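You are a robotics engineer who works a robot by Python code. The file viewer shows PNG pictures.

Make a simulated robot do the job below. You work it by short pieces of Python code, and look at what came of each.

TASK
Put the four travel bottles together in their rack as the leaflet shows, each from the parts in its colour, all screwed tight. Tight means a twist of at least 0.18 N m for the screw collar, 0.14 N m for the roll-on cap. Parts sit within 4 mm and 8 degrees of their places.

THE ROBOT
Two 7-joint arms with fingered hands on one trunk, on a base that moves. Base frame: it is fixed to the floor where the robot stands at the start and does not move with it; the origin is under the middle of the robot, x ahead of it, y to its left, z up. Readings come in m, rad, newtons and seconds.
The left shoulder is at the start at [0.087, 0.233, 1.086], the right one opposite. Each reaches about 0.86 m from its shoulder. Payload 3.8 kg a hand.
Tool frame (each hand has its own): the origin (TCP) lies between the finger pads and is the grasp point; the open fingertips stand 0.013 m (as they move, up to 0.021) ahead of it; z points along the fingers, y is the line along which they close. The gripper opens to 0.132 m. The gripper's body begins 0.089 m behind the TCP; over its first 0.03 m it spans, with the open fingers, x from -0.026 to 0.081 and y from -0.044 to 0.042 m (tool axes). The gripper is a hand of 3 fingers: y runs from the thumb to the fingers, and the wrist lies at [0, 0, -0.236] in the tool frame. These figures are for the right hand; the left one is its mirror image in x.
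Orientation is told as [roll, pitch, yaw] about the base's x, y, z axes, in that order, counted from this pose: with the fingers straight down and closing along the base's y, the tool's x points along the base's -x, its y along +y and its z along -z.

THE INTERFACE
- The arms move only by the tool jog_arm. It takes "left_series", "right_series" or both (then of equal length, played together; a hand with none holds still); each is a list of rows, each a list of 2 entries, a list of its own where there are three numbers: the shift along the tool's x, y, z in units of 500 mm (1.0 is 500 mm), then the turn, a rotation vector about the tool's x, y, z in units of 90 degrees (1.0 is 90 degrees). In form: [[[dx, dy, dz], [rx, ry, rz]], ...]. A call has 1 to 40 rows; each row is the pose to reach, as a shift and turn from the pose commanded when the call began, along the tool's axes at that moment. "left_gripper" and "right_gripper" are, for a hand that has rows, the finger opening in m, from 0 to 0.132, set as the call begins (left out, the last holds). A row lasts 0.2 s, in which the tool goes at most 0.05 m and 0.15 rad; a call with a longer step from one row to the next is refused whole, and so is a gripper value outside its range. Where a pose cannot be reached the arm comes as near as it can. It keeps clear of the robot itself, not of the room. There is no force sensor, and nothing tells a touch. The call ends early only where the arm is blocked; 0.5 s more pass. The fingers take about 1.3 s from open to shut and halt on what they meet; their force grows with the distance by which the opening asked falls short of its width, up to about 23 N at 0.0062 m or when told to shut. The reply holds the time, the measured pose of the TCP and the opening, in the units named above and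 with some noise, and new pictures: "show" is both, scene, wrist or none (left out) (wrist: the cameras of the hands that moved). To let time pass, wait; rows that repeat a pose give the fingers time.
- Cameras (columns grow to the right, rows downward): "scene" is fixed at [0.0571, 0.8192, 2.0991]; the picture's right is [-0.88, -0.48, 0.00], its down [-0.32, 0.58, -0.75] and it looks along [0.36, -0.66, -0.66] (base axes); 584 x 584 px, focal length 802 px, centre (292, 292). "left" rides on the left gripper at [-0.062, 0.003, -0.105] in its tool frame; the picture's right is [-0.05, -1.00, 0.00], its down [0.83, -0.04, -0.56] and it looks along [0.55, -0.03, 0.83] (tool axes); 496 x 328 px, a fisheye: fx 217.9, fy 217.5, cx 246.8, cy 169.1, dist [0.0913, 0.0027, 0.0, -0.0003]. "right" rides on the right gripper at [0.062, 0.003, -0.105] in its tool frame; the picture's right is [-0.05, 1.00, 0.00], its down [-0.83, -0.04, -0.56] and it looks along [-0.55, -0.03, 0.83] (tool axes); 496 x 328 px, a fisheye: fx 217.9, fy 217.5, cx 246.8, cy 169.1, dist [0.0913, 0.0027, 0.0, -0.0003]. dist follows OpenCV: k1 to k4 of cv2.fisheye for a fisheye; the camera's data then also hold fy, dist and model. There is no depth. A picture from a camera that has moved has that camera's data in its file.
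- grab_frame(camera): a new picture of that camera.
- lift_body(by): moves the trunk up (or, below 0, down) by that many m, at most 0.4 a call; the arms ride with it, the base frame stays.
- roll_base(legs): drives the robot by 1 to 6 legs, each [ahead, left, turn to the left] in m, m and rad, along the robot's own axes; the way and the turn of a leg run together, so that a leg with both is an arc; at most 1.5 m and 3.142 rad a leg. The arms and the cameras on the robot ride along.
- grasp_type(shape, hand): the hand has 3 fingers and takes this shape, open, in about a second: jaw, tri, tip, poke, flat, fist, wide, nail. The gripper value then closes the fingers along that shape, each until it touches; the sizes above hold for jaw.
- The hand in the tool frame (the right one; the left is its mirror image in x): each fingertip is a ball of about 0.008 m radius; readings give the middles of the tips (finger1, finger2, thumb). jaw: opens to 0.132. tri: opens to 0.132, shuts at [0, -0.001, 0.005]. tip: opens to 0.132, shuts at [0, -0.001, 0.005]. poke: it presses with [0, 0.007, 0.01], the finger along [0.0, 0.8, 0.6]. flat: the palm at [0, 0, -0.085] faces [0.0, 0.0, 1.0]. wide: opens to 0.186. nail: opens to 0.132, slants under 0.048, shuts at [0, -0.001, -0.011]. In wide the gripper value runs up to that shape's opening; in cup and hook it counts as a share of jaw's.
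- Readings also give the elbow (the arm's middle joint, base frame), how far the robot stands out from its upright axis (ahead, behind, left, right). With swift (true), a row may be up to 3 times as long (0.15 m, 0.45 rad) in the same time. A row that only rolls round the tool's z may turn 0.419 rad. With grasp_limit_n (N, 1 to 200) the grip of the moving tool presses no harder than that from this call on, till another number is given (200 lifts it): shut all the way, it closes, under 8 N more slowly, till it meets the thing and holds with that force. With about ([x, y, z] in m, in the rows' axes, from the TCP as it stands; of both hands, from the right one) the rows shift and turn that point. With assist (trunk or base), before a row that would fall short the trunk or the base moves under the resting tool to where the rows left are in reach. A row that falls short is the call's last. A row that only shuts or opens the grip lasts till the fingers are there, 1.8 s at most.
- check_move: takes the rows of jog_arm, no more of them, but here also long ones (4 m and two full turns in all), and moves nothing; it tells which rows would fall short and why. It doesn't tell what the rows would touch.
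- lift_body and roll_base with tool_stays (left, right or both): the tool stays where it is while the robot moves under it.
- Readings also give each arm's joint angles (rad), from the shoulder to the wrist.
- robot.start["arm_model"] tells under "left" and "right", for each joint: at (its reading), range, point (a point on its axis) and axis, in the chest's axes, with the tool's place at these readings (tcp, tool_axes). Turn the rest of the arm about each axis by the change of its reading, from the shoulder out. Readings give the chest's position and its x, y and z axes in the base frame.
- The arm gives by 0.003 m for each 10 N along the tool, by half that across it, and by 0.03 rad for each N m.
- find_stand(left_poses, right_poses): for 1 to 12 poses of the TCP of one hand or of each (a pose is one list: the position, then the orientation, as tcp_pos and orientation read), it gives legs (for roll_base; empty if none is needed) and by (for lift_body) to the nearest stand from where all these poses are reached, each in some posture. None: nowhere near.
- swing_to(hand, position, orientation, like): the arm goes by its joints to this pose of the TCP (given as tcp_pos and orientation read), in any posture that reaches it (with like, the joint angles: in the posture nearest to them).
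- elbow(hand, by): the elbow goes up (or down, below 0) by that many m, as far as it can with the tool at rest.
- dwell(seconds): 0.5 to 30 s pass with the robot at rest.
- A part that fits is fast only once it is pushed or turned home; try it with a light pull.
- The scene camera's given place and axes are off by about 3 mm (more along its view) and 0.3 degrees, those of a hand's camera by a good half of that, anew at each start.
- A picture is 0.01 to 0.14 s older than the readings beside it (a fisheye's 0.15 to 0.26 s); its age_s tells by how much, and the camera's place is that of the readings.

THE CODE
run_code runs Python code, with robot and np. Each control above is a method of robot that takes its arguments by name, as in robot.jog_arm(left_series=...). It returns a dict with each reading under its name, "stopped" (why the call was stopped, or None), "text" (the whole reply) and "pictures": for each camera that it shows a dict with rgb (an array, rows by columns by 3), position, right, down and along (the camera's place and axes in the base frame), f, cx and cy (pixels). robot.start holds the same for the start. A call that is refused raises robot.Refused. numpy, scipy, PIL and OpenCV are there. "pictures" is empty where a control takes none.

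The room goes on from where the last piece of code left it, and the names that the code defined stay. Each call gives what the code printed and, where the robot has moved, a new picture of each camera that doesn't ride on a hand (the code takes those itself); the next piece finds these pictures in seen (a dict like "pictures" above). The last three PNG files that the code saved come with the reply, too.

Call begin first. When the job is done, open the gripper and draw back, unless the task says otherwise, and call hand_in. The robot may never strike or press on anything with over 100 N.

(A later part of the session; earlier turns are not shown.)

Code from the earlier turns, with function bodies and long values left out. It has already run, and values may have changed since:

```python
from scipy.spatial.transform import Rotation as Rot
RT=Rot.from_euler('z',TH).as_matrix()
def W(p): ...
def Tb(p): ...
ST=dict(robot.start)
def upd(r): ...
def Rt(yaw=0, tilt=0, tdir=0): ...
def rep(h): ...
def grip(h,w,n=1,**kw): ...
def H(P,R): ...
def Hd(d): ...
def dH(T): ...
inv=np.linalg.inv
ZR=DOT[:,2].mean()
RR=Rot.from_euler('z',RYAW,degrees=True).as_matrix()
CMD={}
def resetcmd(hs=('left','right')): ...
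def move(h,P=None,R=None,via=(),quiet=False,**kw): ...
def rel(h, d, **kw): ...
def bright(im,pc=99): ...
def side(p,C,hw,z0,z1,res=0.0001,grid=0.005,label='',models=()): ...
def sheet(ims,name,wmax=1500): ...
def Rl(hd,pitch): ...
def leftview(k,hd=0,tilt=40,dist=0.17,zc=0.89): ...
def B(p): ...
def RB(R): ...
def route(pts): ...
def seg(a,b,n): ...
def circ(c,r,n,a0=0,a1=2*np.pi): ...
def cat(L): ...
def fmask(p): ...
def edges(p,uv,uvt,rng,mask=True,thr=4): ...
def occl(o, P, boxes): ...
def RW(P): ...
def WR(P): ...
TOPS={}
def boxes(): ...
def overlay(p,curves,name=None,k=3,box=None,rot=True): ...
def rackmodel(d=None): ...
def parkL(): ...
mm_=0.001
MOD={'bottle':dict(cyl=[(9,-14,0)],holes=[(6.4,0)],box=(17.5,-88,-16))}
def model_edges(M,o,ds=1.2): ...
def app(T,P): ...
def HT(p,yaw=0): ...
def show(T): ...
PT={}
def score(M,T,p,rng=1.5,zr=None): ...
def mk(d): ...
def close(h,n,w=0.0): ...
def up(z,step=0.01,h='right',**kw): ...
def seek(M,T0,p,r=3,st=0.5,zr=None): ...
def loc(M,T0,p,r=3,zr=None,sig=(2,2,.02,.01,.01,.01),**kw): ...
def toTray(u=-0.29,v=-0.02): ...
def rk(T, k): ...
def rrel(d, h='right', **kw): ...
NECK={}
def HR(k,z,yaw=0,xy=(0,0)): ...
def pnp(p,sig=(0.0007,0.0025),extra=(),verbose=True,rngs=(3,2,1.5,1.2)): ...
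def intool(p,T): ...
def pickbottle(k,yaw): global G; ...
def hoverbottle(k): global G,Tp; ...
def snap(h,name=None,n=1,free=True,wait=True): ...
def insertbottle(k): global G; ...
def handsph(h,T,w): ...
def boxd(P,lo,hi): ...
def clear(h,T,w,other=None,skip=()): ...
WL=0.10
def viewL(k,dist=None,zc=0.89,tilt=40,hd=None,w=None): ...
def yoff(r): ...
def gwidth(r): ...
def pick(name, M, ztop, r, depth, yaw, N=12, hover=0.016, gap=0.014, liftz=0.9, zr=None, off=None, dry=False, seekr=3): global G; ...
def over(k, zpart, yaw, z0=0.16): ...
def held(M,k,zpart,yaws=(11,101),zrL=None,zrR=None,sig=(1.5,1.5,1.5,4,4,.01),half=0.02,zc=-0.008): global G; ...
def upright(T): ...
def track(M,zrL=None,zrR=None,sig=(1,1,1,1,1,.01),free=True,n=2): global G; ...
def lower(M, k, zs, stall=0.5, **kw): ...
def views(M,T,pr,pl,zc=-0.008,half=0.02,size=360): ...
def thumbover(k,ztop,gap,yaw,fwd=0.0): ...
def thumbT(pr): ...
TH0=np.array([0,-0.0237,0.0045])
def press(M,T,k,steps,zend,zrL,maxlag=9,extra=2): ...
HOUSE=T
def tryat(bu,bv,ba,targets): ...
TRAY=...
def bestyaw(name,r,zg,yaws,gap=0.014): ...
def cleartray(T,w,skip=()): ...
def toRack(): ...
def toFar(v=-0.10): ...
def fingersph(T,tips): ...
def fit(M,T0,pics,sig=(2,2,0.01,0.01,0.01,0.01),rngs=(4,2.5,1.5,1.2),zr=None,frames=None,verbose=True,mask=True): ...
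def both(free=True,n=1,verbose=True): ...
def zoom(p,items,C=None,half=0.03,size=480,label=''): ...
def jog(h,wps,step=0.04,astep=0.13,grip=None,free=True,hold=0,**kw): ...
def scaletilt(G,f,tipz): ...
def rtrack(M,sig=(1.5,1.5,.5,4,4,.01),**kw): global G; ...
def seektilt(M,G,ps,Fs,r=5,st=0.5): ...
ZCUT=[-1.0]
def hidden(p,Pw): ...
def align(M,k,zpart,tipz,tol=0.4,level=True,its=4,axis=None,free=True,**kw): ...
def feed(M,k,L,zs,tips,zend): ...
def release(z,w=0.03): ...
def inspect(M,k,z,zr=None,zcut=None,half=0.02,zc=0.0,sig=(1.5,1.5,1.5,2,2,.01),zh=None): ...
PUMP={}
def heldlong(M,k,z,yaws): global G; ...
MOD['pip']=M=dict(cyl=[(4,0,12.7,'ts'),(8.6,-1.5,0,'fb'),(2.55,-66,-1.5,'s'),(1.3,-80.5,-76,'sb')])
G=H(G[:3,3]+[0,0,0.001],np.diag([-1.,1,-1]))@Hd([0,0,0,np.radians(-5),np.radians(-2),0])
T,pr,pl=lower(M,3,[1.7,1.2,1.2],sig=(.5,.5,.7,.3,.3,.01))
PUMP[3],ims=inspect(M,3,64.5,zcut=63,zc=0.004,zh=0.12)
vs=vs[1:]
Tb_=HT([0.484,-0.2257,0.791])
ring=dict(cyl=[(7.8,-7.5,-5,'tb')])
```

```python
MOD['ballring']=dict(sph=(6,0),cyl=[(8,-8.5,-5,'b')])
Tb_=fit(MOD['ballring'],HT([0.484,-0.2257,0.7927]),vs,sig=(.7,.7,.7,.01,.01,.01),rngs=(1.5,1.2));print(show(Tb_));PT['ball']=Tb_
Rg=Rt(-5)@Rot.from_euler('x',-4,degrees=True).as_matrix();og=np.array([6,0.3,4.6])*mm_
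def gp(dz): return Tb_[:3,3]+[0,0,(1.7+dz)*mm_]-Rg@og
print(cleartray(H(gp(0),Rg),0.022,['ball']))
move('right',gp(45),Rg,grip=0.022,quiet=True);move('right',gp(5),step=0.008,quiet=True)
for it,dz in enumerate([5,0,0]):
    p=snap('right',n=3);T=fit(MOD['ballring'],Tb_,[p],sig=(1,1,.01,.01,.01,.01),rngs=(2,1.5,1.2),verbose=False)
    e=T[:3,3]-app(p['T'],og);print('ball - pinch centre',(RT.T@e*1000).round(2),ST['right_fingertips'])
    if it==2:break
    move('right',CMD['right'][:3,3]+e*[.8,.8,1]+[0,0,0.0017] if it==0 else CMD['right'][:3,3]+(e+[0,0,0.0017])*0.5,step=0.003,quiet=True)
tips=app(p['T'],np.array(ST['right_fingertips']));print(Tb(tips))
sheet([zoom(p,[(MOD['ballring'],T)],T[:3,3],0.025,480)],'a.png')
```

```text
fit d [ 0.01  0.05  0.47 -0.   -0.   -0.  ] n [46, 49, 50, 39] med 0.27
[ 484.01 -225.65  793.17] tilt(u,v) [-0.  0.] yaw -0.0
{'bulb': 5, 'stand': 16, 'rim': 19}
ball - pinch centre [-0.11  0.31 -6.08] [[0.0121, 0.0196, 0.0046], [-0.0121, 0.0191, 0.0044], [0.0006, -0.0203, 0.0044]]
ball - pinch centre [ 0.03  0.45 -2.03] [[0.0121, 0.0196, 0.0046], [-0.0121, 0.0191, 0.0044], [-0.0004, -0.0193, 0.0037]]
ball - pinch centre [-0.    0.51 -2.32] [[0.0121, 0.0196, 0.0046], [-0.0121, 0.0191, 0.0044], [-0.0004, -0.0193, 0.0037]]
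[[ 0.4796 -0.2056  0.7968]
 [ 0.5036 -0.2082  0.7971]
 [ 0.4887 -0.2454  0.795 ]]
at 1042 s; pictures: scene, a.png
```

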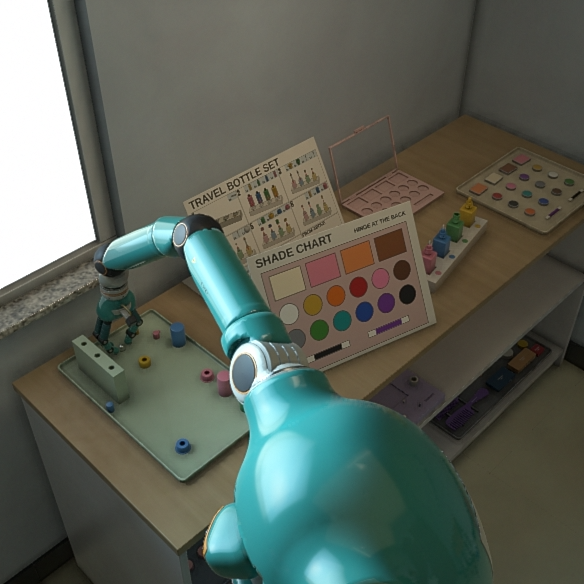

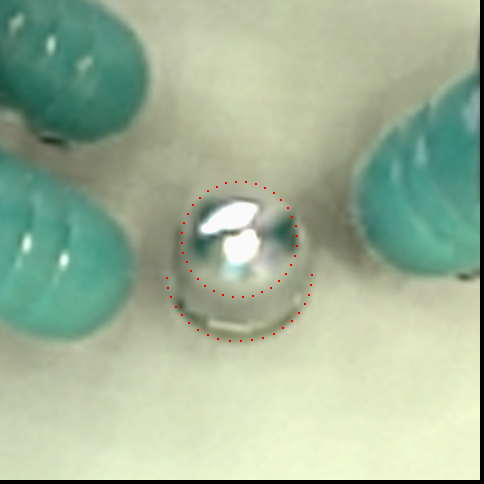

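```python
rel('right',[0,0.0002,-0.0012],free=False,quiet=True)
p0=snap('right',n=2);print(Tb(app(p0['T'],np.array(ST['right_fingertips']))))
close('right',5);p1=snap('right',n=2);print(Tb(app(p1['T'],np.array(ST['right_fingertips']))))
G=inv(p1['T'])@Tb_
rel('right',[0,0,0.004],step=0.002,free=False,quiet=True);p2=snap('right',n=2)
upd(robot.dwell(seconds=20));p3=snap('right',n=2);print(ST['right_fingertips'],G[:3,3])
sheet([zoom(p,[(MOD['ball'],p['T']@G)],None,0.018,400) for p in(p1,p2,p3)],'a.png')
```

```text
[[ 0.4793 -0.2058  0.7962]
 [ 0.5033 -0.2084  0.7965]
 [ 0.4884 -0.2456  0.7945]]
open 0.0045 [[0.0114, 0.011, 0.0058], [-0.0121, 0.0055, 0.0041], [-0.0005, -0.0109, 0.0037]]
[[ 0.4797 -0.2143  0.7936]
 [ 0.5027 -0.2219  0.795 ]
 [ 0.4897 -0.2373  0.7942]]
[[0.0114, 0.011, 0.0058], [-0.0121, 0.0055, 0.0041], [-0.0005, -0.0109, 0.0037]] [0.0062 0.0001 0.0055]
at 1067 s; pictures: scene, a.png
```

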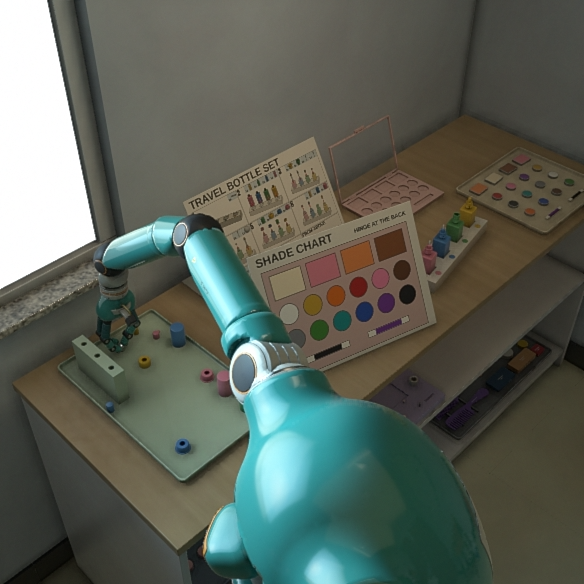

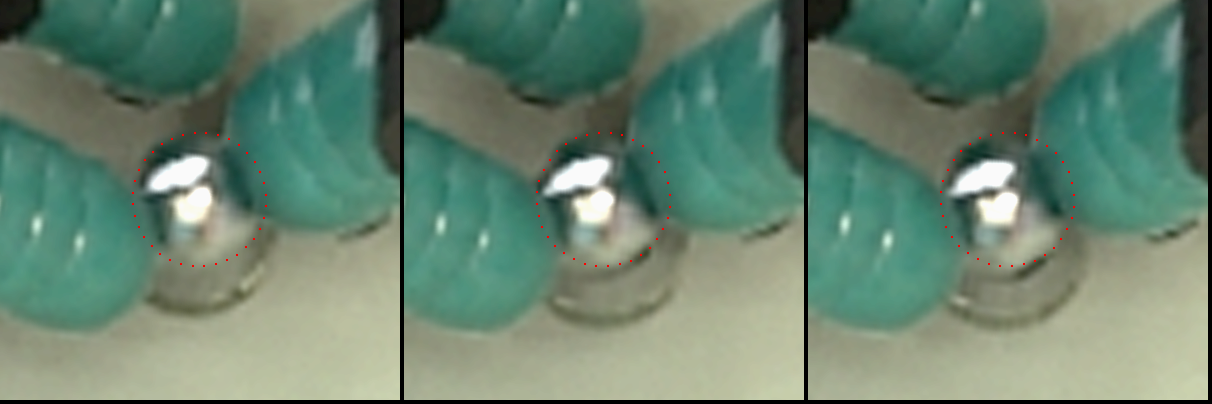

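```python
M=MOD['ball'];G=H(G[:3,3],np.diag([-1.,1,-1]))
up(0.86,0.012,quiet=True);TRAY.pop('ball')
toRack()
NECK[2]=HR(2,61.7,0,(0.25,0.1))
over(2,72.1+6+5,45);viewL(2)
pr,pl=both(n=1,verbose=False)
T=fit(M,pr['T']@G,[pr,pl],sig=(1.5,1.5,1.5,.01,.01,.01),rngs=(3,2,1.5,1.2));print(rk(T,2),intool(pr,T),ST['right_fingertips']);G=inv(pr['T'])@T
sheet([zoom(p,[(M,T),(MOD['house'],HOUSE)],T[:3,3]-[0,0,0.004],0.02,440) for p in(pr,pl)],'a.png')
```

```text
base [-0.466 -0.101  1.045]
base [-0.362 -0.913  0.004]
fit d [ 1.09  0.32 -2.8   0.    0.   -0.  ] n [19, 15] med 0.16
xyz [ 0.9   1.05 80.8 ] tilt [-0.04 -0.1 ] yaw 33.9 [5.07 0.4  8.28] [[0.0123, 0.0114, 0.0051], [-0.0121, 0.0055, 0.0041], [0.0004, -0.0108, 0.004]]
at 1097 s; pictures: scene, a.png
```

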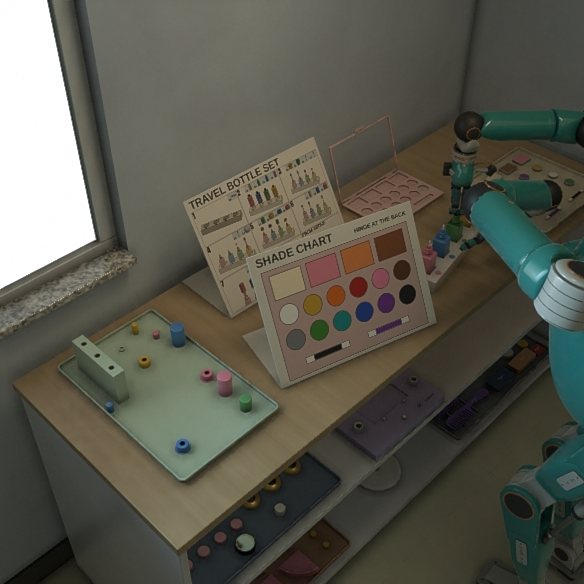

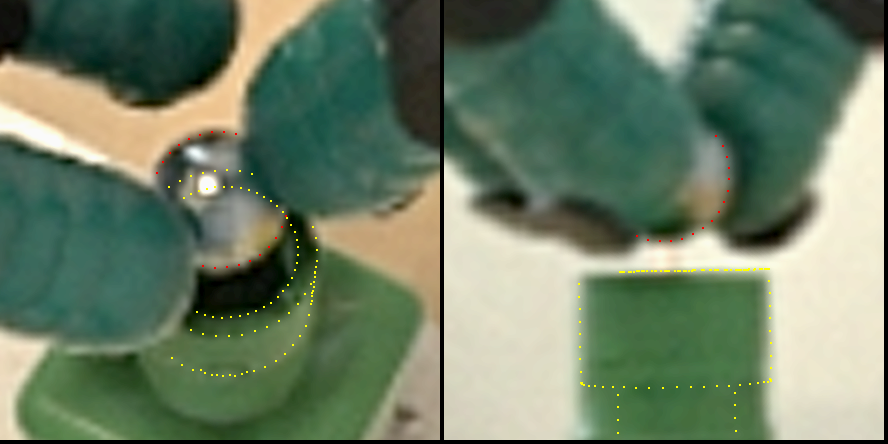

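```python
rrel([-0.6,-0.9,-5.3],step=0.003,free=False,quiet=True)
pr,pl=both(n=1,verbose=False,free=False);T=fit(M,pr['T']@G,[pr],sig=(1,1,.1,.01,.01,.01),rngs=(2,1.5,1.2));print(rk(T,2),pr['T'][2,3]-CMD['right'][2,3])
assert np.hypot(*(WR(T[:3,3])[:2]-[0.00025,-0.039]))<0.002 
grip('right',0.012,3);grip('right',0.03,2);up(ZR+0.11,0.008,quiet=True,free=False)
BALL,ims=inspect(M,2,74,zcut=72.5,zc=-0.003,zh=0.115,sig=(1.5,1.5,3,.01,.01,.01),half=0.016)
sheet(ims,'a.png')
```

```text
fit d [ 0.28  0.23  0.01  0.    0.   -0.  ] n [17] med 0.23
xyz [-0.    0.63 75.65] tilt [-0.15 -0.1 ] yaw 33.9 0.0004183154378135656
fit d [-1.09 -0.46 -0.2   0.    0.   -0.  ] n [20, 5] med 0.2
inspect xyz [-0.84 -0.36 73.8 ] tilt [ 0. -0.] yaw -0.0
at 1104 s; pictures: scene, a.png
```

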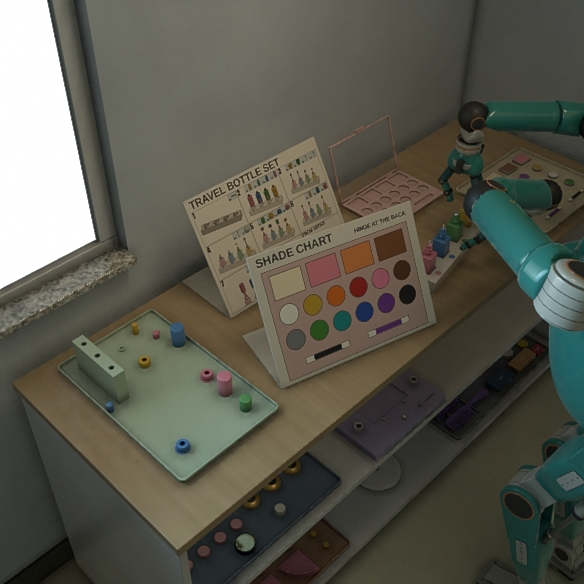

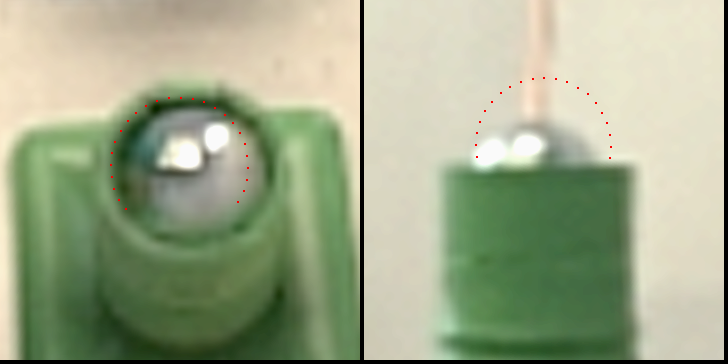

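```python
ZCUT[0]=ZR+0.0725;pr,pl=both(n=2,verbose=False);T0=fit(M,HR(2,70.1,0,(0.25,0.1)),[pr,pl],sig=(1,1,1,.01,.01,.01),zr=None,rngs=(1.5,1.2));print(rk(T0,2));ZCUT[0]=-1
ims=[side(pl,Tb(NECK[2][:3,3]),0.014,0.872,0.905,0.0001)]
move('right',RW([0,-0.039,0.115]),Rt(30),quiet=True)
print(clear('right',H(HR(2,76.1+8)[:3,3]-Rt(30)@TH0,Rt(30)),0.03,(CMD['left'],WL),skip=[2]))
thumbover(2,76.1-1.5,4,30,fwd=1.2)
for dz in[4,2,2,2,2,1.5,1.5]:
    rrel([0,0,-dz],step=0.002,free=False,quiet=True);pr,pl=both(free=False,verbose=False);lag=(pr['T'][2,3]-CMD['right'][2,3])*1000;print(round(lag,1),rk(thumbT(pr),2))
    if lag>7.3:break
ims.append(side(pl,Tb(NECK[2][:3,3]),0.014,0.872,0.905,0.0001))
rrel([0,0,14],step=0.003,free=False,quiet=True);rrel([0,0,15],quiet=True);move('right',RW([0,-0.039,0.115]),Rt(101),quiet=True)
pr,pl=both(n=2,verbose=False);ims.append(side(pl,Tb(NECK[2][:3,3]),0.014,0.872,0.905,0.0001));ims.append(zoom(pr,[],T0[:3,3],0.016,330))
sheet(ims,'a.png');TOPS[2]=0.077
```

```text
fit d [ 0.    0.16 -0.18 -0.   -0.   -0.  ] n [0, 11] med 0.1
xyz [ 0.25  0.26 69.92] tilt [-0.  0.] yaw -0.0
{'table': 113, 'chart': 157, 'rack': 75, 'b0': 67, 'b1': 3, 'b3': 47, 'hand': 43}
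0.8 xyz [-0.24  1.15 85.64] tilt [ 0.21 -0.09] yaw -161.2
0.6 xyz [-0.4   1.32 83.46] tilt [ 0.25 -0.11] yaw -161.2
2.4 xyz [-0.14  1.07 83.36] tilt [ 0.23 -0.22] yaw -161.2
4.0 xyz [ 0.08  0.67 83.02] tilt [ 0.38 -0.36] yaw -161.2
5.7 xyz [-0.07  0.75 82.74] tilt [ 0.48 -0.47] yaw -161.3
6.8 xyz [-0.05  0.59 82.38] tilt [ 0.55 -0.64] yaw -161.3
7.9 xyz [ 0.18 -0.22 82.07] tilt [ 0.54 -0.69] yaw -161.3
at 1121 s; pictures: scene, a.png
```

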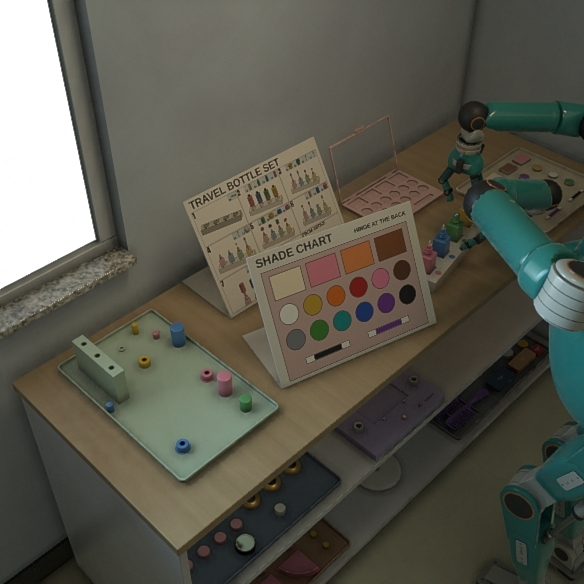

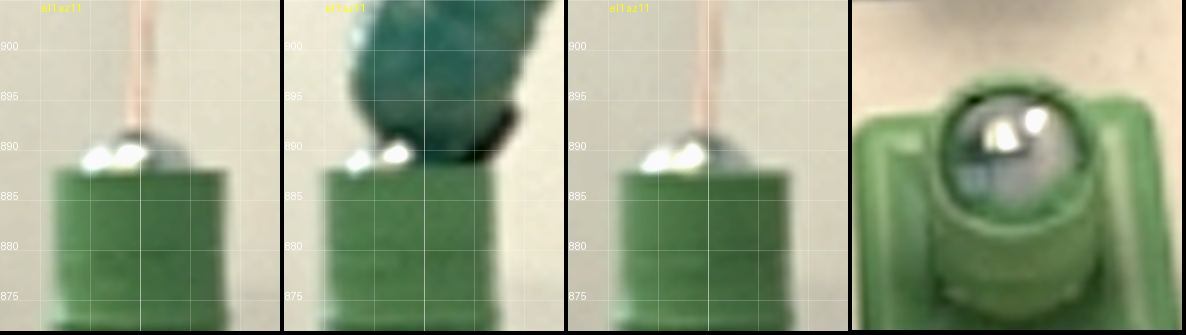

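```python
up(0.99,0.03,quiet=True)
toTray(v=-0.04)
RF=6.8
MOD['cap']=dict(cyl=[(13.2,-29,0,'fbs')]);MOD['collar']=dict(cyl=[(13,-14,0,'fs'),(15.7,-16,-14.3,'b')],holes=[(6,0)]);MOD['ycol']=dict(cyl=[(13,-16,0,'fbs')],holes=[(5.5,0)])
vs=[]
for P,R in[([0.12,-0.29,0.86],Rt(0,30)),([0.16,-0.27,0.87],Rt(0)),([0.20,-0.26,0.88],Rt(-60)),([0.17,-0.17,0.86],Rt(80)),([0.13,-0.16,0.835],Rt(0,35))]:
    c=cleartray(H(W(P),R),0.05);assert min(c.values())>10,c
    move('right',W(P),R,grip=0.05,quiet=True);vs.append(snap('right',n=2))
T1=fit(MOD['cap'],PT['capG'],vs[:3],sig=(2,2,2,.01,.01,.01));print(show(T1));PT['capG']=T1
T2=fit(MOD['collar'],PT['Cblue'],vs[2:],sig=(2,2,2,.01,.01,.01));print(show(T2));PT['Cblue']=T2
sheet([zoom(p,[(MOD['cap'],T1)],T1[:3,3]-[0,0,0.012],0.025,300) for p in vs[:3]]+[zoom(p,[(MOD['collar'],T2)],T2[:3,3]-[0,0,0.006],0.022,300) for p in vs[3:]]+[side(vs[4],Tb(T2[:3,3]),0.02,0.768,0.812,0.0001),side(vs[0],Tb(T1[:3,3]),0.02,0.765,0.83,0.00015)],'a.png',1530)
bestyaw('capG',13.2,0.8105,[0,20,40,60,90]);bestyaw('Cblue',13,0.7995,[0,45,90]);bestyaw('Cpink',13,0.7995,[-20,0,20,45,70]);bestyaw('Cyel',13,0.7995,[0,45,90])
```

```text
base [-0.288 -0.03  -0.006]
fit d [-0.77  0.97  0.56  0.    0.    0.  ] n [95, 108, 79] med 0.43
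[ 155.44 -310.33  813.56] tilt(u,v) [ 0. -0.] yaw 0.0
fit d [ 0.02  0.28 -1.12 -0.    0.    0.  ] n [0, 130, 138] med 0.26
[ 167.31 -147.78  798.88] tilt(u,v) [0. 0.] yaw 0.0
capG 0 {'rim': 6, 'Opink': 37, 'chart': 38}
capG 20 {'rim': 7, 'chart': 37, 'Opink': 38}
capG 40 {'rim': 7, 'Opink': 24, 'chart': 48}
capG 60 {'rim': 5, 'Opink': 8, 'chart': 62}
capG 90 {'Opink': -4, 'rim': 7, 'chart': 41}
Cblue 0 {'rim': 12, 'capG': 86, 'Opink': 95}
Cblue 45 {'rim': 11, 'Opink': 98, 'capG': 111}
Cblue 90 {'rim': 10, 'Opink': 101, 'capG': 110}
Cpink -20 {'rim': 3, 'Opink': 28, 'chart': 74}
Cpink 0 {'rim': 1, 'Opink': 29, 'chart': 73}
Cpink 20 {'rim': 3, 'Opink': 20, 'chart': 54}
Cpink 45 {'Opink': 4, 'rim': 9, 'chart': 43}
Cpink 70 {'Opink': -12, 'rim': 21, 'chart': 44}
Cyel 0 {'Oblue': 14, 'stand': 19, 'Hpink': 40}
Cyel 45 {'stand': 26, 'Hpink': 29, 'Oblue': 41}
Cyel 90 {'bulb': 47, 'Hpink': 51, 'Oblue': 57}
at 1155 s; pictures: scene, a.png
```

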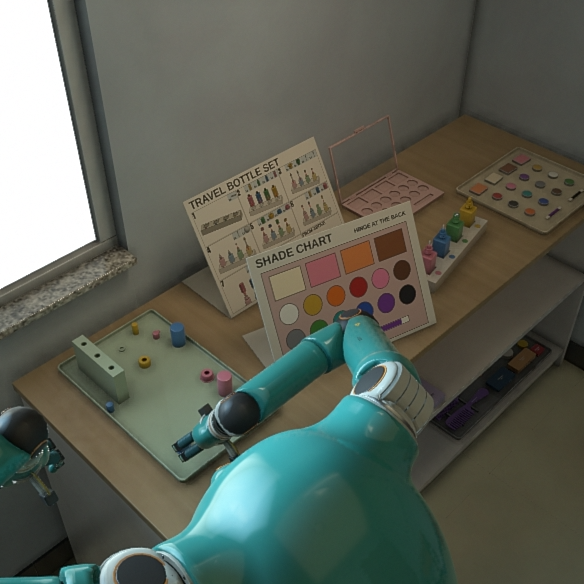

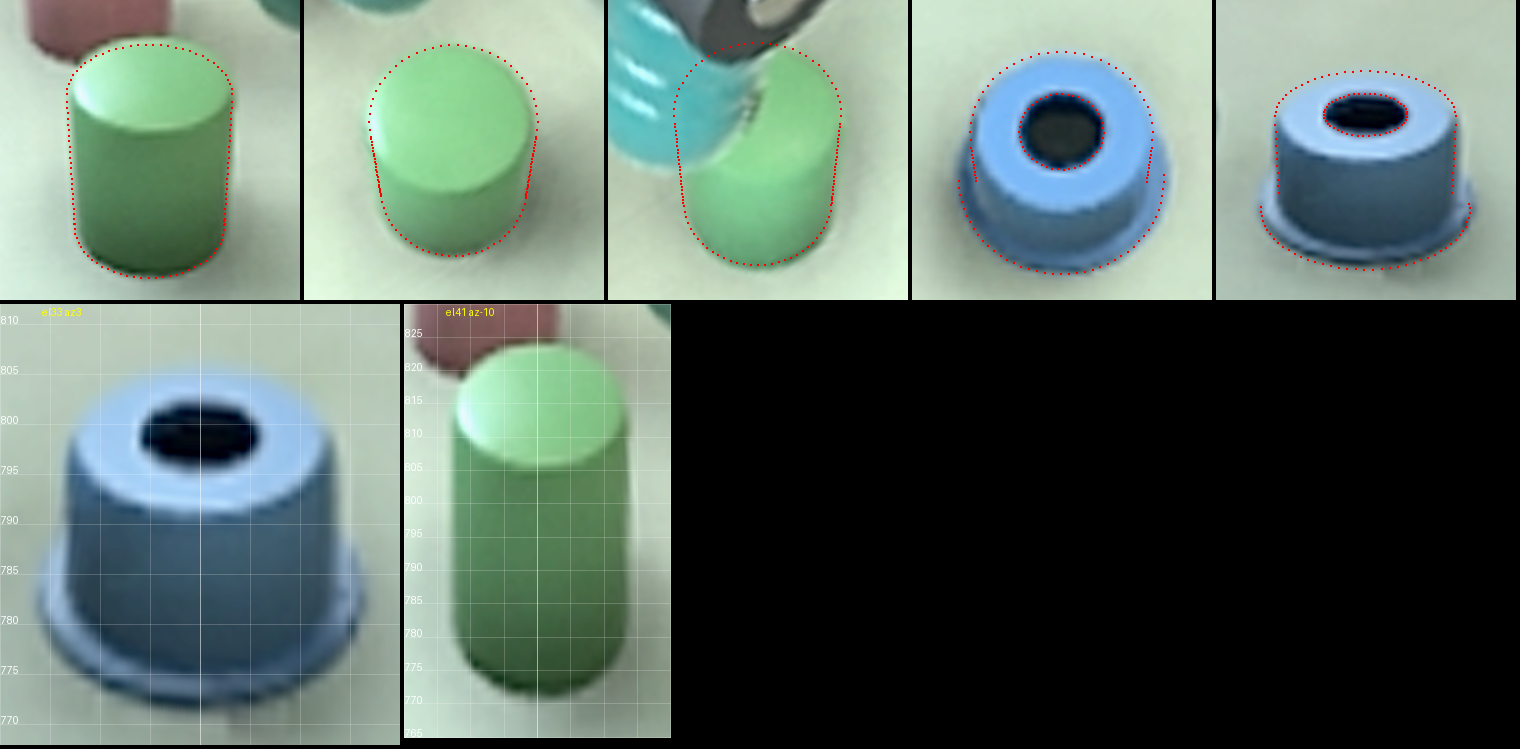

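```python
rep('right')
MOD['cap']=M=dict(cyl=[(13.1,-30.5,0,'fbs')]);MOD['collar']=dict(cyl=[(13.2,-14,0,'fs'),(15.8,-15.3,-14,'b')],holes=[(5.9,0)])
move('right',W([0.16,-0.2,0.89]),Rt(0),quiet=True)
ims=pick('capG',M,0.8143,13.1,7,20,N=14,liftz=0.9,gap=0.016);TRAY.pop('capG')
toRack()
over(2,76+30.5+12,101);viewL(2)
ims+=held(M,2,76+30.5+5,zc=-0.015,half=0.025,yaws=(11,115))
sheet(ims,'a.png',1100)
```

```text
right T [ 0.1309 -0.1598  0.8345] rpy [  0.2 -35.   -0.2] open 0.05 q [1.082, 0.888, -1.173, 2.377, 0.45, -1.679, 0.012] elb [-0.009 -0.457  1.017]
fit d [ 0.36  0.1   0.    0.   -0.   -0.  ] n [116] med 0.19
[ 155.3  -309.73  814.3 ] tilt(u,v) [-0. -0.] yaw -0.0
before [0.32 1.36 1.5 ]
at grasp [ 0.54  1.48 -3.52]
open 0.0183 [[0.0122, 0.0172, 0.0048], [-0.012, 0.017, 0.0054], [0.0, -0.0168, 0.004]]
held [ 0.74  1.81 -3.52] 0.0183
base [-0.36  -0.927  0.   ]
fit d [ 0.21  0.7  -0.17 -1.77  0.76  0.  ] n [66, 73, 63, 83] med 0.2
in tool [ 0.3   2.39 -3.35] xyz [ -0.37   0.49 111.25] tilt [-1.7   0.76] yaw 84.0 neck xyz [ 0.25  0.1  61.7 ] tilt [0. 0.] yaw 0.0
at 1198 s; pictures: scene, a.png
```

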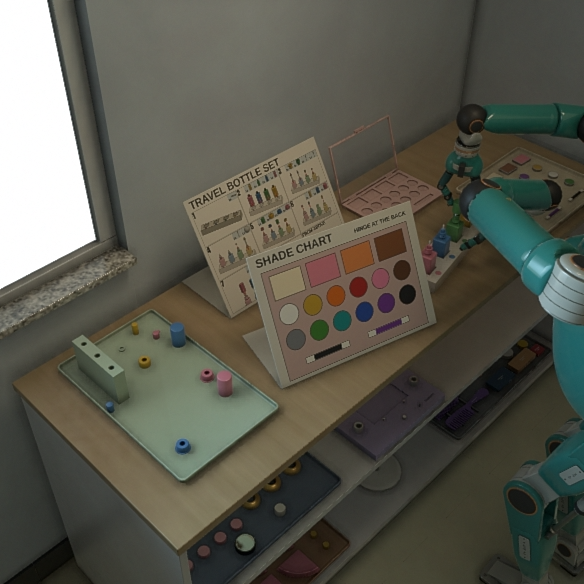

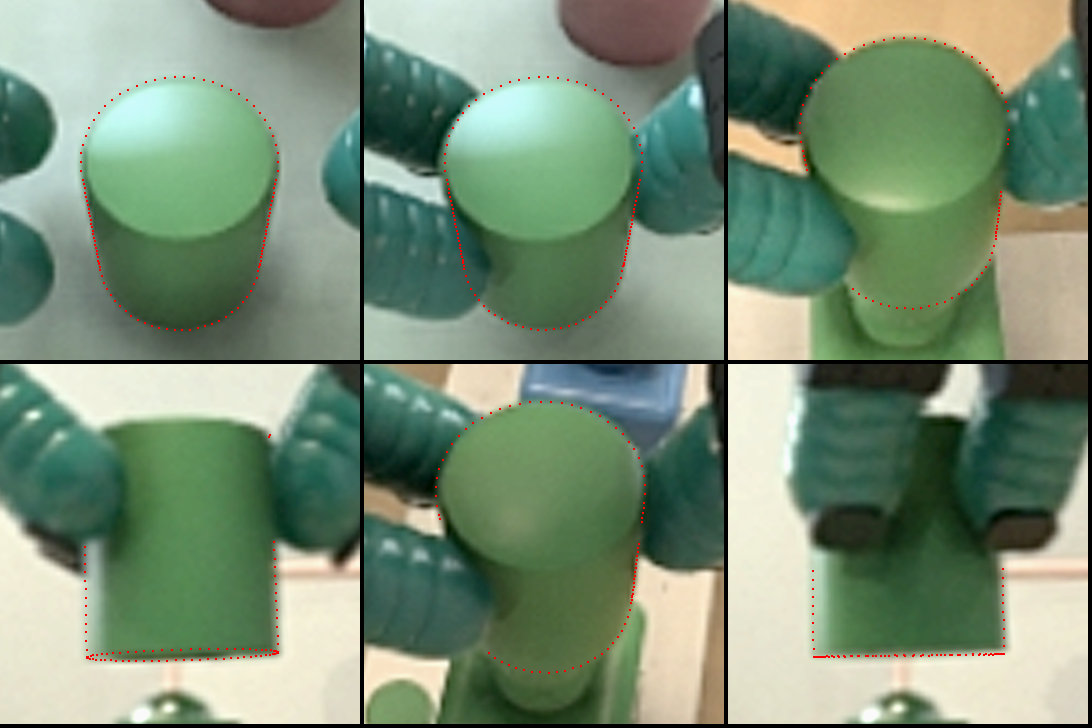

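```python
pr,pl=both(n=2,verbose=False)
Th=fit(MOD['house'],HR(2,72.1,0,(0.25,0.1)),[pl],sig=(.01,1,.5,.01,.01,.01),zr=(-9,1),rngs=(1.5,1.2));print('housing',rk(Th,2))
T,pr,pl=align(M,2,75+30.5,-30.5,sig=(.7,.7,.7,.4,.4,.01))
T,pr,pl=lower(M,2,[5,4,4,2,2,2,2,1.5,1.5,1.5,1.5],sig=(.6,.6,.7,.3,.3,.01))
sheet(views(M,T,pr,pl,-0.02,0.028,440),'a.png')
```

```text
fit d [ 0.    0.21 -0.24 -0.    0.    0.  ] n [108] med 0.22
housing xyz [ 0.25  0.31 71.86] tilt [0. 0.] yaw 0.0
align tip err [0.24 0.07] tilt 2.01 z 111.29 lag 0.0
align tip err [ 0.01 -0.47] tilt 0.19 z 105.11 lag -0.0
align tip err [-0.04 -0.62] tilt 0.12 z 105.15 lag 0.0
align tip err [0.72 0.21] tilt 0.19 z 105.04 lag 0.0
-5 xyz [  0.75   0.75 100.78] tilt [0.21 0.27] yaw 84.3 G [ 0.3  2.4 -3.5] lag 0.4 0.3
-4 xyz [ 0.48  0.48 96.69] tilt [0.26 0.3 ] yaw 84.3 G [ 0.4  2.4 -3.6] lag 0.2 0.7
-4 xyz [ 0.75  0.51 92.7 ] tilt [0.37 0.32] yaw 84.3 G [ 0.4  2.4 -3.3] lag 0.5 1.4
-2 xyz [ 0.47  0.41 90.49] tilt [0.32 0.26] yaw 84.3 G [ 0.3  2.4 -3.4] lag 0.2 -0.5
-2 xyz [ 0.54  0.28 88.53] tilt [0.46 0.22] yaw 84.3 G [ 0.5  2.4 -3.9] lag -0.2 -0.7
-2 xyz [ 0.38  0.61 86.41] tilt [0.42 0.26] yaw 84.3 G [ 0.4  2.5 -3.8] lag -0.2 0.2
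-2 xyz [ 0.66  0.54 84.32] tilt [0.5  0.23] yaw 84.3 G [ 0.4  2.4 -3.6] lag -0.1 -0.9
-1.5 xyz [ 0.5   0.56 83.15] tilt [0.62 0.18] yaw 84.3 G [ 0.3  2.6 -3.2] lag 0.5 0.3
-1.5 xyz [ 0.05  1.27 82.12] tilt [0.51 0.32] yaw 84.3 G [ 0.4  2.6 -3.2] lag 1.1 1.4
-1.5 xyz [ 0.17  0.86 81.99] tilt [0.47 0.2 ] yaw 84.3 G [ 0.3  2.7 -3.7] lag 2.0 2.5
stalled
at 1213 s; pictures: scene, a.png
```

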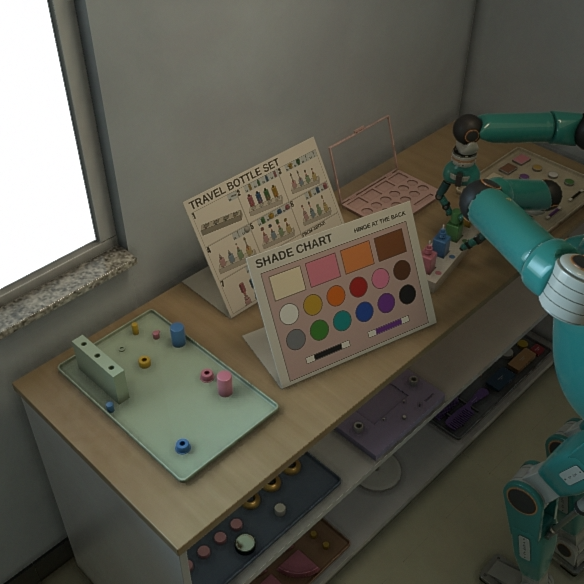

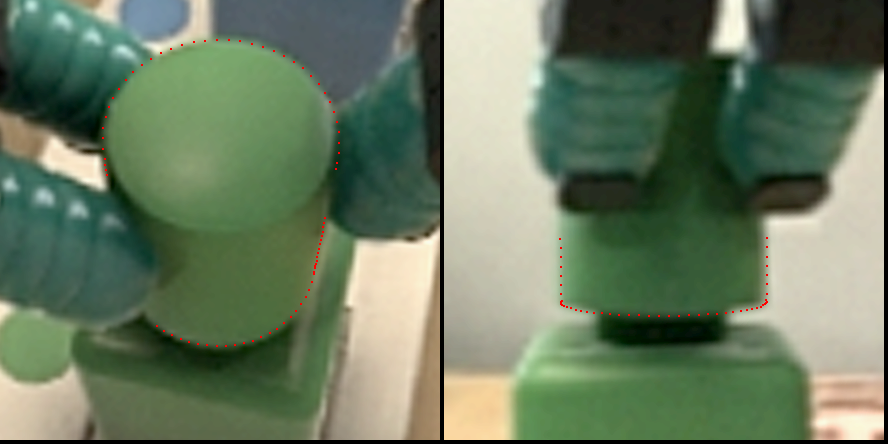

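```python
def curyaw(): 
    x=RT.T@CMD['right'][:3,0];return np.degrees(np.arctan2(-x[1],-x[0]))
def turn(deg,dz=0,d=(0,0),rate=7,**kw):
    C0=CMD['right'].copy();c=app(C0@G,np.array([0,0,-0.006]));n=int(np.ceil(abs(deg)/rate));wps=[]
    for i in range(1,n+1):
        Rz=Rot.from_euler('z',deg*i/n,degrees=True).as_matrix()
        wps.append((c+Rz@(C0[:3,3]-c)+RT@RR@np.array([d[0],d[1],dz])*mm_*i/n,Rz@C0[:3,:3]))
    for i in range(0,n,40):jog('right',wps[i:i+40],astep=0.15,free=False,**kw)
def screw(M,k,steps,lag0=1.5,pitch=3.0,zrL=None,log=None):
    lag=lag0;d=(0,0)
    for s_ in steps:
        turn(-s_,-pitch*s_/360*0.5+np.clip((lag-lag0)*0.6,-0.6,1.0),d)
        T,pr,pl=track(M,free=False,sig=(.6,.6,.7,.3,.3,.01),zrL=zrL)
        lag=(pr['T'][2,3]-CMD['right'][2,3])*1000
        e=(RR.T@RT.T@(app(pr['T'],G[:3,3])-app(CMD['right'],G[:3,3])))[:2]*1000;d=np.clip(e*0.3,-0.4,0.4)
        yl=np.degrees(dH(inv(CMD['right'])@pr['T'])[5])
        print(f'yaw {curyaw():.0f}',rk(T,k)[:44],'G',(G[:3,3]*1000).round(1),f'lag {lag:.1f} side {e.round(1)} yawlag {yl:.2f} Lpnp',(pl['dx'][:3]*1000).round(1),'q7',ST['right_joint angles'][6])
        if log is not None:log.append((T,pr,pl))
    return T,pr,pl
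def sweepclear(k,yaws,w):
    C0=CMD['right'];c=app(C0@G,np.zeros(3));out={}
    for y in yaws:
        Rz=Rot.from_euler('z',y-curyaw(),degrees=True).as_matrix();cl=clear('right',H(c+Rz@(C0[:3,3]-c),Rz@C0[:3,:3]),w,(CMD['left'],WL),skip=[k])
        m=min(cl,key=cl.get);out[y]=(m,cl[m])
    return out
print(sweepclear(2,range(115,-170,-35),0.03))
LOG=[]
T,pr,pl=screw(M,2,[40]*7,log=LOG)
sheet([zoom(l[2],[],HR(2,52)[:3,3],0.025,300) for l in LOG[::2]]+views(M,T,pr,pl,-0.02,0.028,300)[:1],'a.png',1530)
```

```text
{115: ('hand', 33), 80: ('b1', 32), 45: ('b1', 19), 10: ('b3', 17), -25: ('b1', 19), -60: ('hand', 27), -95: ('hand', 35), -130: ('b1', 24), -165: ('b1', 13)}
yaw 75 xyz [-0.08  0.62 81.66] tilt [ 0.47 -0.19] y G [ 0.5  2.8 -3.8] lag 1.6 side [-0.3  0.7] yawlag 0.16 Lpnp [ 0.2  0.  -0.4] q7 -1.963
yaw 35 xyz [-0.38  0.25 81.65] tilt [ 0.12 -0.22] y G [ 0.6  2.5 -3.6] lag 2.0 side [-0.5  0.5] yawlag 0.18 Lpnp [ 0.1  0.  -0.3] q7 -1.251
yaw -5 xyz [-0.02  0.5  81.21] tilt [-0.06 -0.13] y G [ 0.6  2.4 -3.7] lag 1.3 side [0.  0.7] yawlag 0.04 Lpnp [ 0.3 -0.2 -0.4] q7 -0.539
yaw -45 xyz [-0.2   0.5  80.59] tilt [-0.01 -0.05] y G [ 0.5  2.4 -3.6] lag 1.1 side [-0.2  0.6] yawlag 0.43 Lpnp [ 0.4 -0.3 -0.3] q7 0.175
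yaw -85 xyz [-0.29  0.27 80.25] tilt [0.15 0.03] yaw G [ 0.3  2.5 -3.4] lag 1.3 side [-0.4  0.4] yawlag 0.00 Lpnp [ 0.3 -0.2 -0.3] q7 0.867
yaw -125 xyz [ 0.36  0.14 79.79] tilt [ 0.19 -0.13] y G [ 0.5  3.  -3.6] lag 0.9 side [-0.1  0.3] yawlag 0.21 Lpnp [ 0.3 -0.5 -0.4] q7 1.548
yaw -165 xyz [-0.71  0.13 79.91] tilt [-0.06 -0.3 ] y G [-1.1  2.5 -3.8] lag 1.4 side [ 0.5 -0.1] yawlag -0.39 Lpnp [ 0.3 -0.3 -0.3] q7 2.218
at 1227 s; pictures: scene, a.png
```

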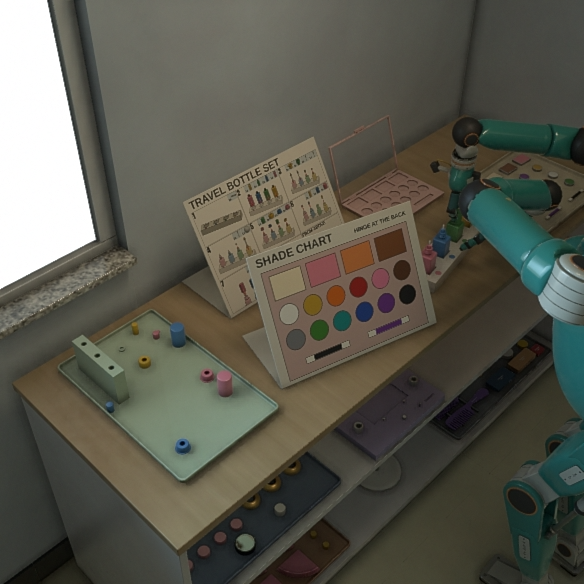

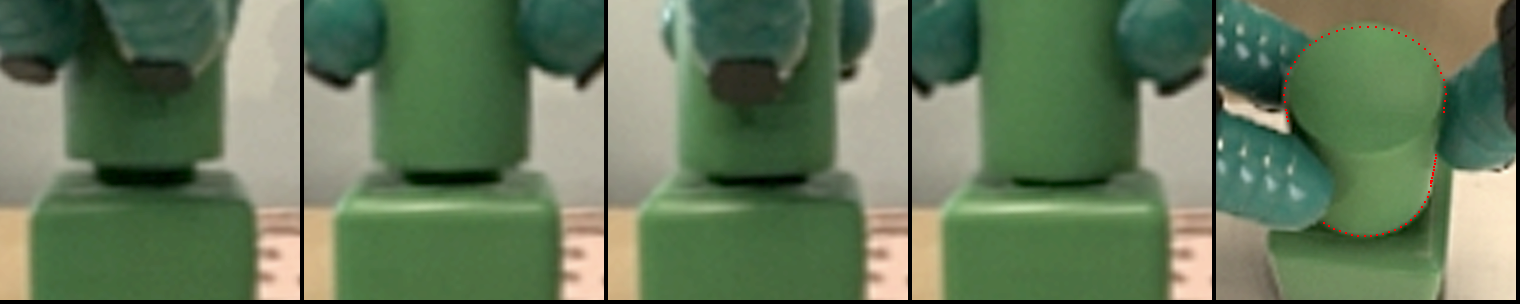

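```python
def regrip(M,k,yaw,r,N,z,depth=None,xy=None):
    global G
    rrel([0,0,1.0],free=False,quiet=True);grip('right',gwidth(r)+0.016,3)
    ZCUT[0]=-1;pr,pl=both(free=True,verbose=False,n=2)
    T0=HR(k,z);T0[:2,3]=app(pr['T'],G[:3,3])[:2]
    T=fit(M,T0,[pr,pl],sig=(1.5,1.5,1,.01,.01,.01),rngs=(2.5,1.5,1.2,1),verbose=False);print('free',rk(T,k))
    gz=G[2,3] if depth is None else 0.0045-depth*mm_
    G=H([0,yoff(r)*mm_,gz],np.diag([-1.,1,-1]));y0=curyaw()
    wps=[(T[:3,3]-Rt(y)@G[:3,3],Rt(y)) for y in np.linspace(y0,yaw,int(abs(yaw-y0)/20)+2)[1:]]
    for i in range(0,len(wps),9):jog('right',wps[i:i+9],astep=0.14)
    for it in range(2):
        pr,pl=both(verbose=False);e=T[:3,3]-app(pr['T'],G[:3,3])
        if np.linalg.norm(e)<0.0006:break
        move('right',CMD['right'][:3,3]+e*0.7,quiet=True)
    close('right',N);pr,pl=both(free=False,verbose=False);G=inv(pr['T'])@T
    return T
T=regrip(M,2,100,13.1,21,79.8)
LOG=[]
T,pr,pl=screw(M,2,[20,20,20,20],lag0=0.7,pitch=0,log=LOG);print(ST['right_fingertips'])
sheet([zoom(l[2],[],HR(2,52)[:3,3],0.025,300) for l in LOG]+views(M,T,pr,pl,-0.02,0.028,300)[:1],'a.png',1530)
```

```text
free xyz [ 0.84  0.13 79.8 ] tilt [-0. -0.] yaw 0.0
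open 0.0183 [[0.0119, 0.0156, 0.0046], [-0.011, 0.0158, 0.0049], [0.0001, -0.0164, 0.0043]]
yaw 80 xyz [-0.26 -0.21 80.22] tilt [-0.04  0.06] y G [ 0.7  2.  -4.3] lag -0.2 side [-0.2  0. ] yawlag -0.57 Lpnp [ 0.4 -0.3 -0.4] q7 -2.035
yaw 60 xyz [-1.39 -1.09 79.76] tilt [ 0.31 -0.13] y G [ 0.8  2.6 -3.9] lag 0.3 side [-0.7 -1.1] yawlag -0.42 Lpnp [ 0.3 -0.3 -0.5] q7 -1.691
yaw 40 xyz [-1.93 -0.29 79.8 ] tilt [ 0.06 -0.33] y G [ 0.3  2.9 -4. ] lag 0.5 side [-1.4 -0.5] yawlag -0.52 Lpnp [ 0.4 -0.1 -0.4] q7 -1.34
yaw 20 xyz [-3.19  0.49 80.62] tilt [ 0.27 -0.12] y G [ 0.5  2.2 -4.6] lag 0.8 side [-2.1  1.1] yawlag -0.46 Lpnp [ 0.3 -0.5 -0.4] q7 -0.988
[[0.0127, 0.0013, 0.0007], [-0.0115, 0.0191, 0.0049], [0.0, -0.0117, 0.0014]]
at 1248 s; pictures: scene, a.png
```

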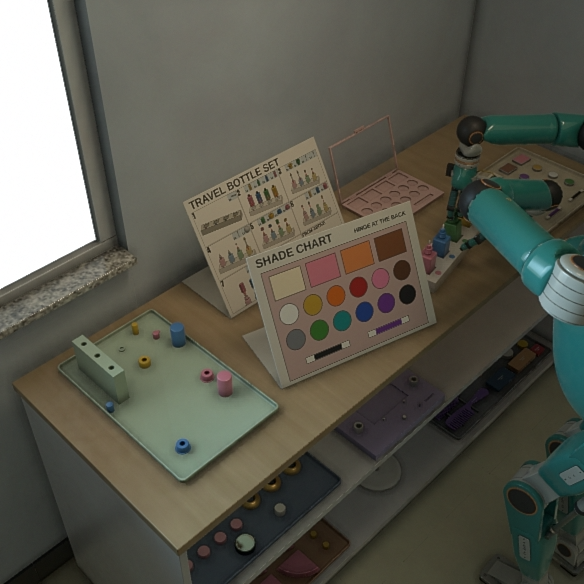

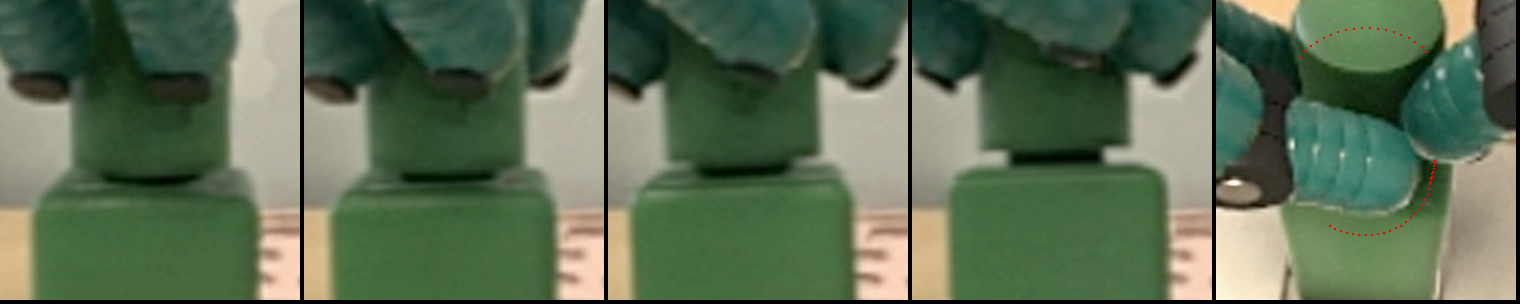

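```python
grip('right',0.055,4)
up(ZR+0.125,0.008,quiet=True,free=False);resetcmd(['right'])
move('right',RW([0,-0.039,0.125]),Rt(101),quiet=True)
CAP,ims=inspect(M,2,79.8,zc=-0.025,half=0.04,sig=(2,2,2,3,3,.01))
pr,pl=both(verbose=True)
sheet(ims+[overlay(pl,[RW(rackmodel()[0])],k=2)],'a.png',1000)
```

```text
fit d [-1.64 -1.05 -0.08  0.02  0.33 -0.  ] n [99, 83] med 0.14
inspect xyz [-1.39 -0.95 79.72] tilt [ 0.33 -0.02] yaw 0.0
pnp right [-0.  -0.2 -0.3  0.6  0.5 -0.8] n 156 med 0.13
pnp left [ 0.1 -0.1 -0.5  0.9  0.5 -0.8] n 177 med 0.15
at 1256 s; pictures: scene, a.png
```

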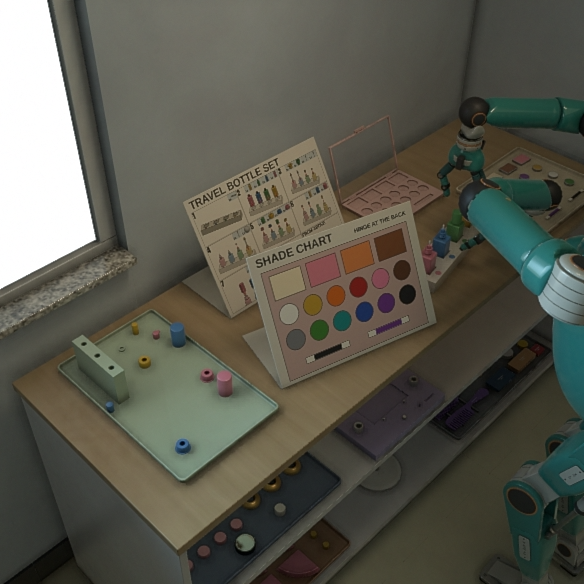

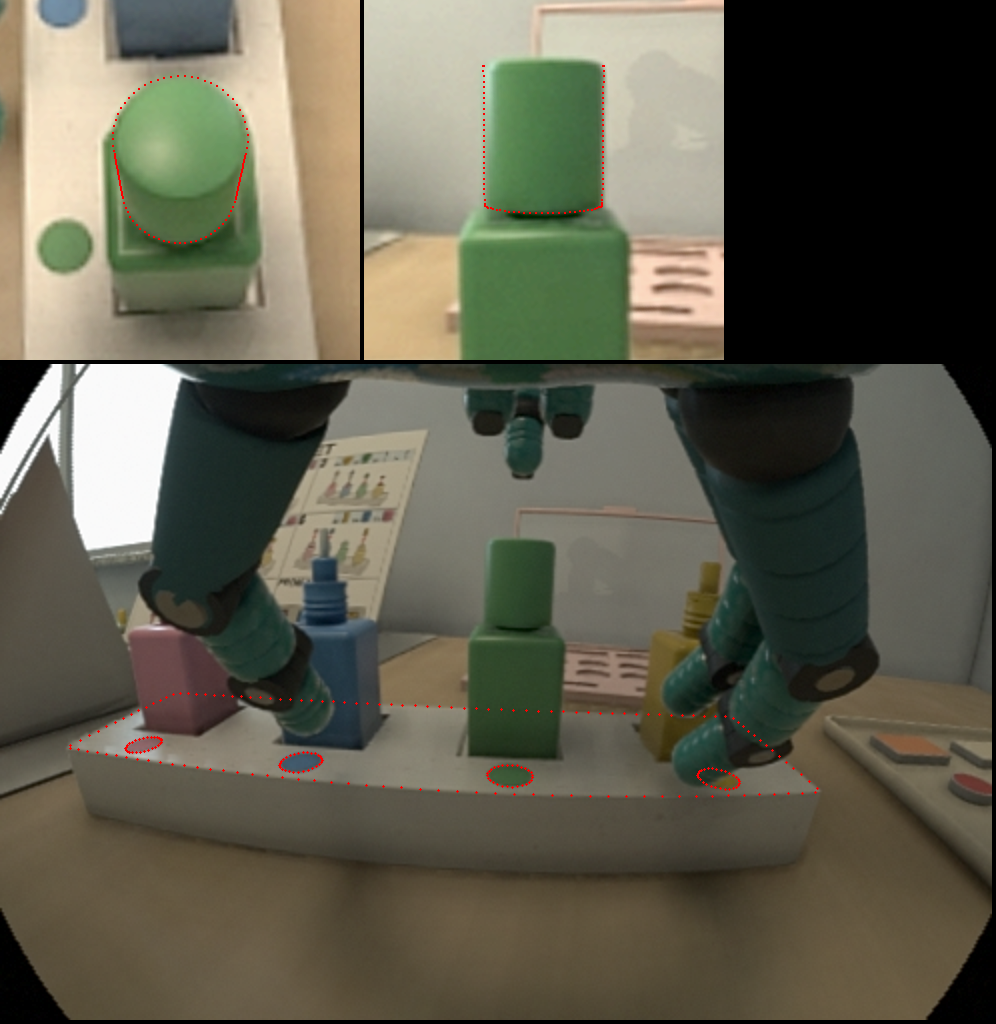

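```python
TOPS[2]=0.081
up(0.99,0.03,quiet=True)
toTray(v=-0.02)
M=MOD['collar'];PT['Cblue']=HT([0.1673,-0.1478,0.799])
ims=pick('Cblue',M,0.799,13.2,4.2,30,N=14,liftz=0.9,gap=0.018);TRAY.pop('Cblue')
toRack()
over(1,86+15.3+12,101);viewL(1)
ims+=held(M,1,86+15.3+4,zc=-0.008,half=0.025,yaws=(11,115))
sheet(ims,'a.png',1100)
```

```text
base [-0.294 -0.017  0.009]
fit d [-0.   -0.05  0.   -0.    0.   -0.  ] n [137] med 0.28
[ 166.3  -147.85  799.  ] tilt(u,v) [0. 0.] yaw -0.0
before [0.19 1.49 3.98]
at grasp [0.27 1.7  0.35]
open 0.0188 [[0.0116, 0.0169, 0.0053], [-0.0113, 0.0155, 0.0053], [0.0006, -0.0178, 0.0034]]
held [0.02 1.77 0.35] 0.0188
base [-0.354 -0.914  0.014]
fit d [-1.24 -0.09  0.6  -3.05 -3.49 -0.  ] n [76, 75, 83, 30] med 0.29
in tool [ 0.09  1.12 -0.25] xyz [  0.57  -0.35 105.49] tilt [-3.7  -2.37] yaw 74.1 neck xyz [ 0.14  0.2  61.6 ] tilt [-0. -0.] yaw 0.0
at 1318 s; pictures: scene, a.png
```

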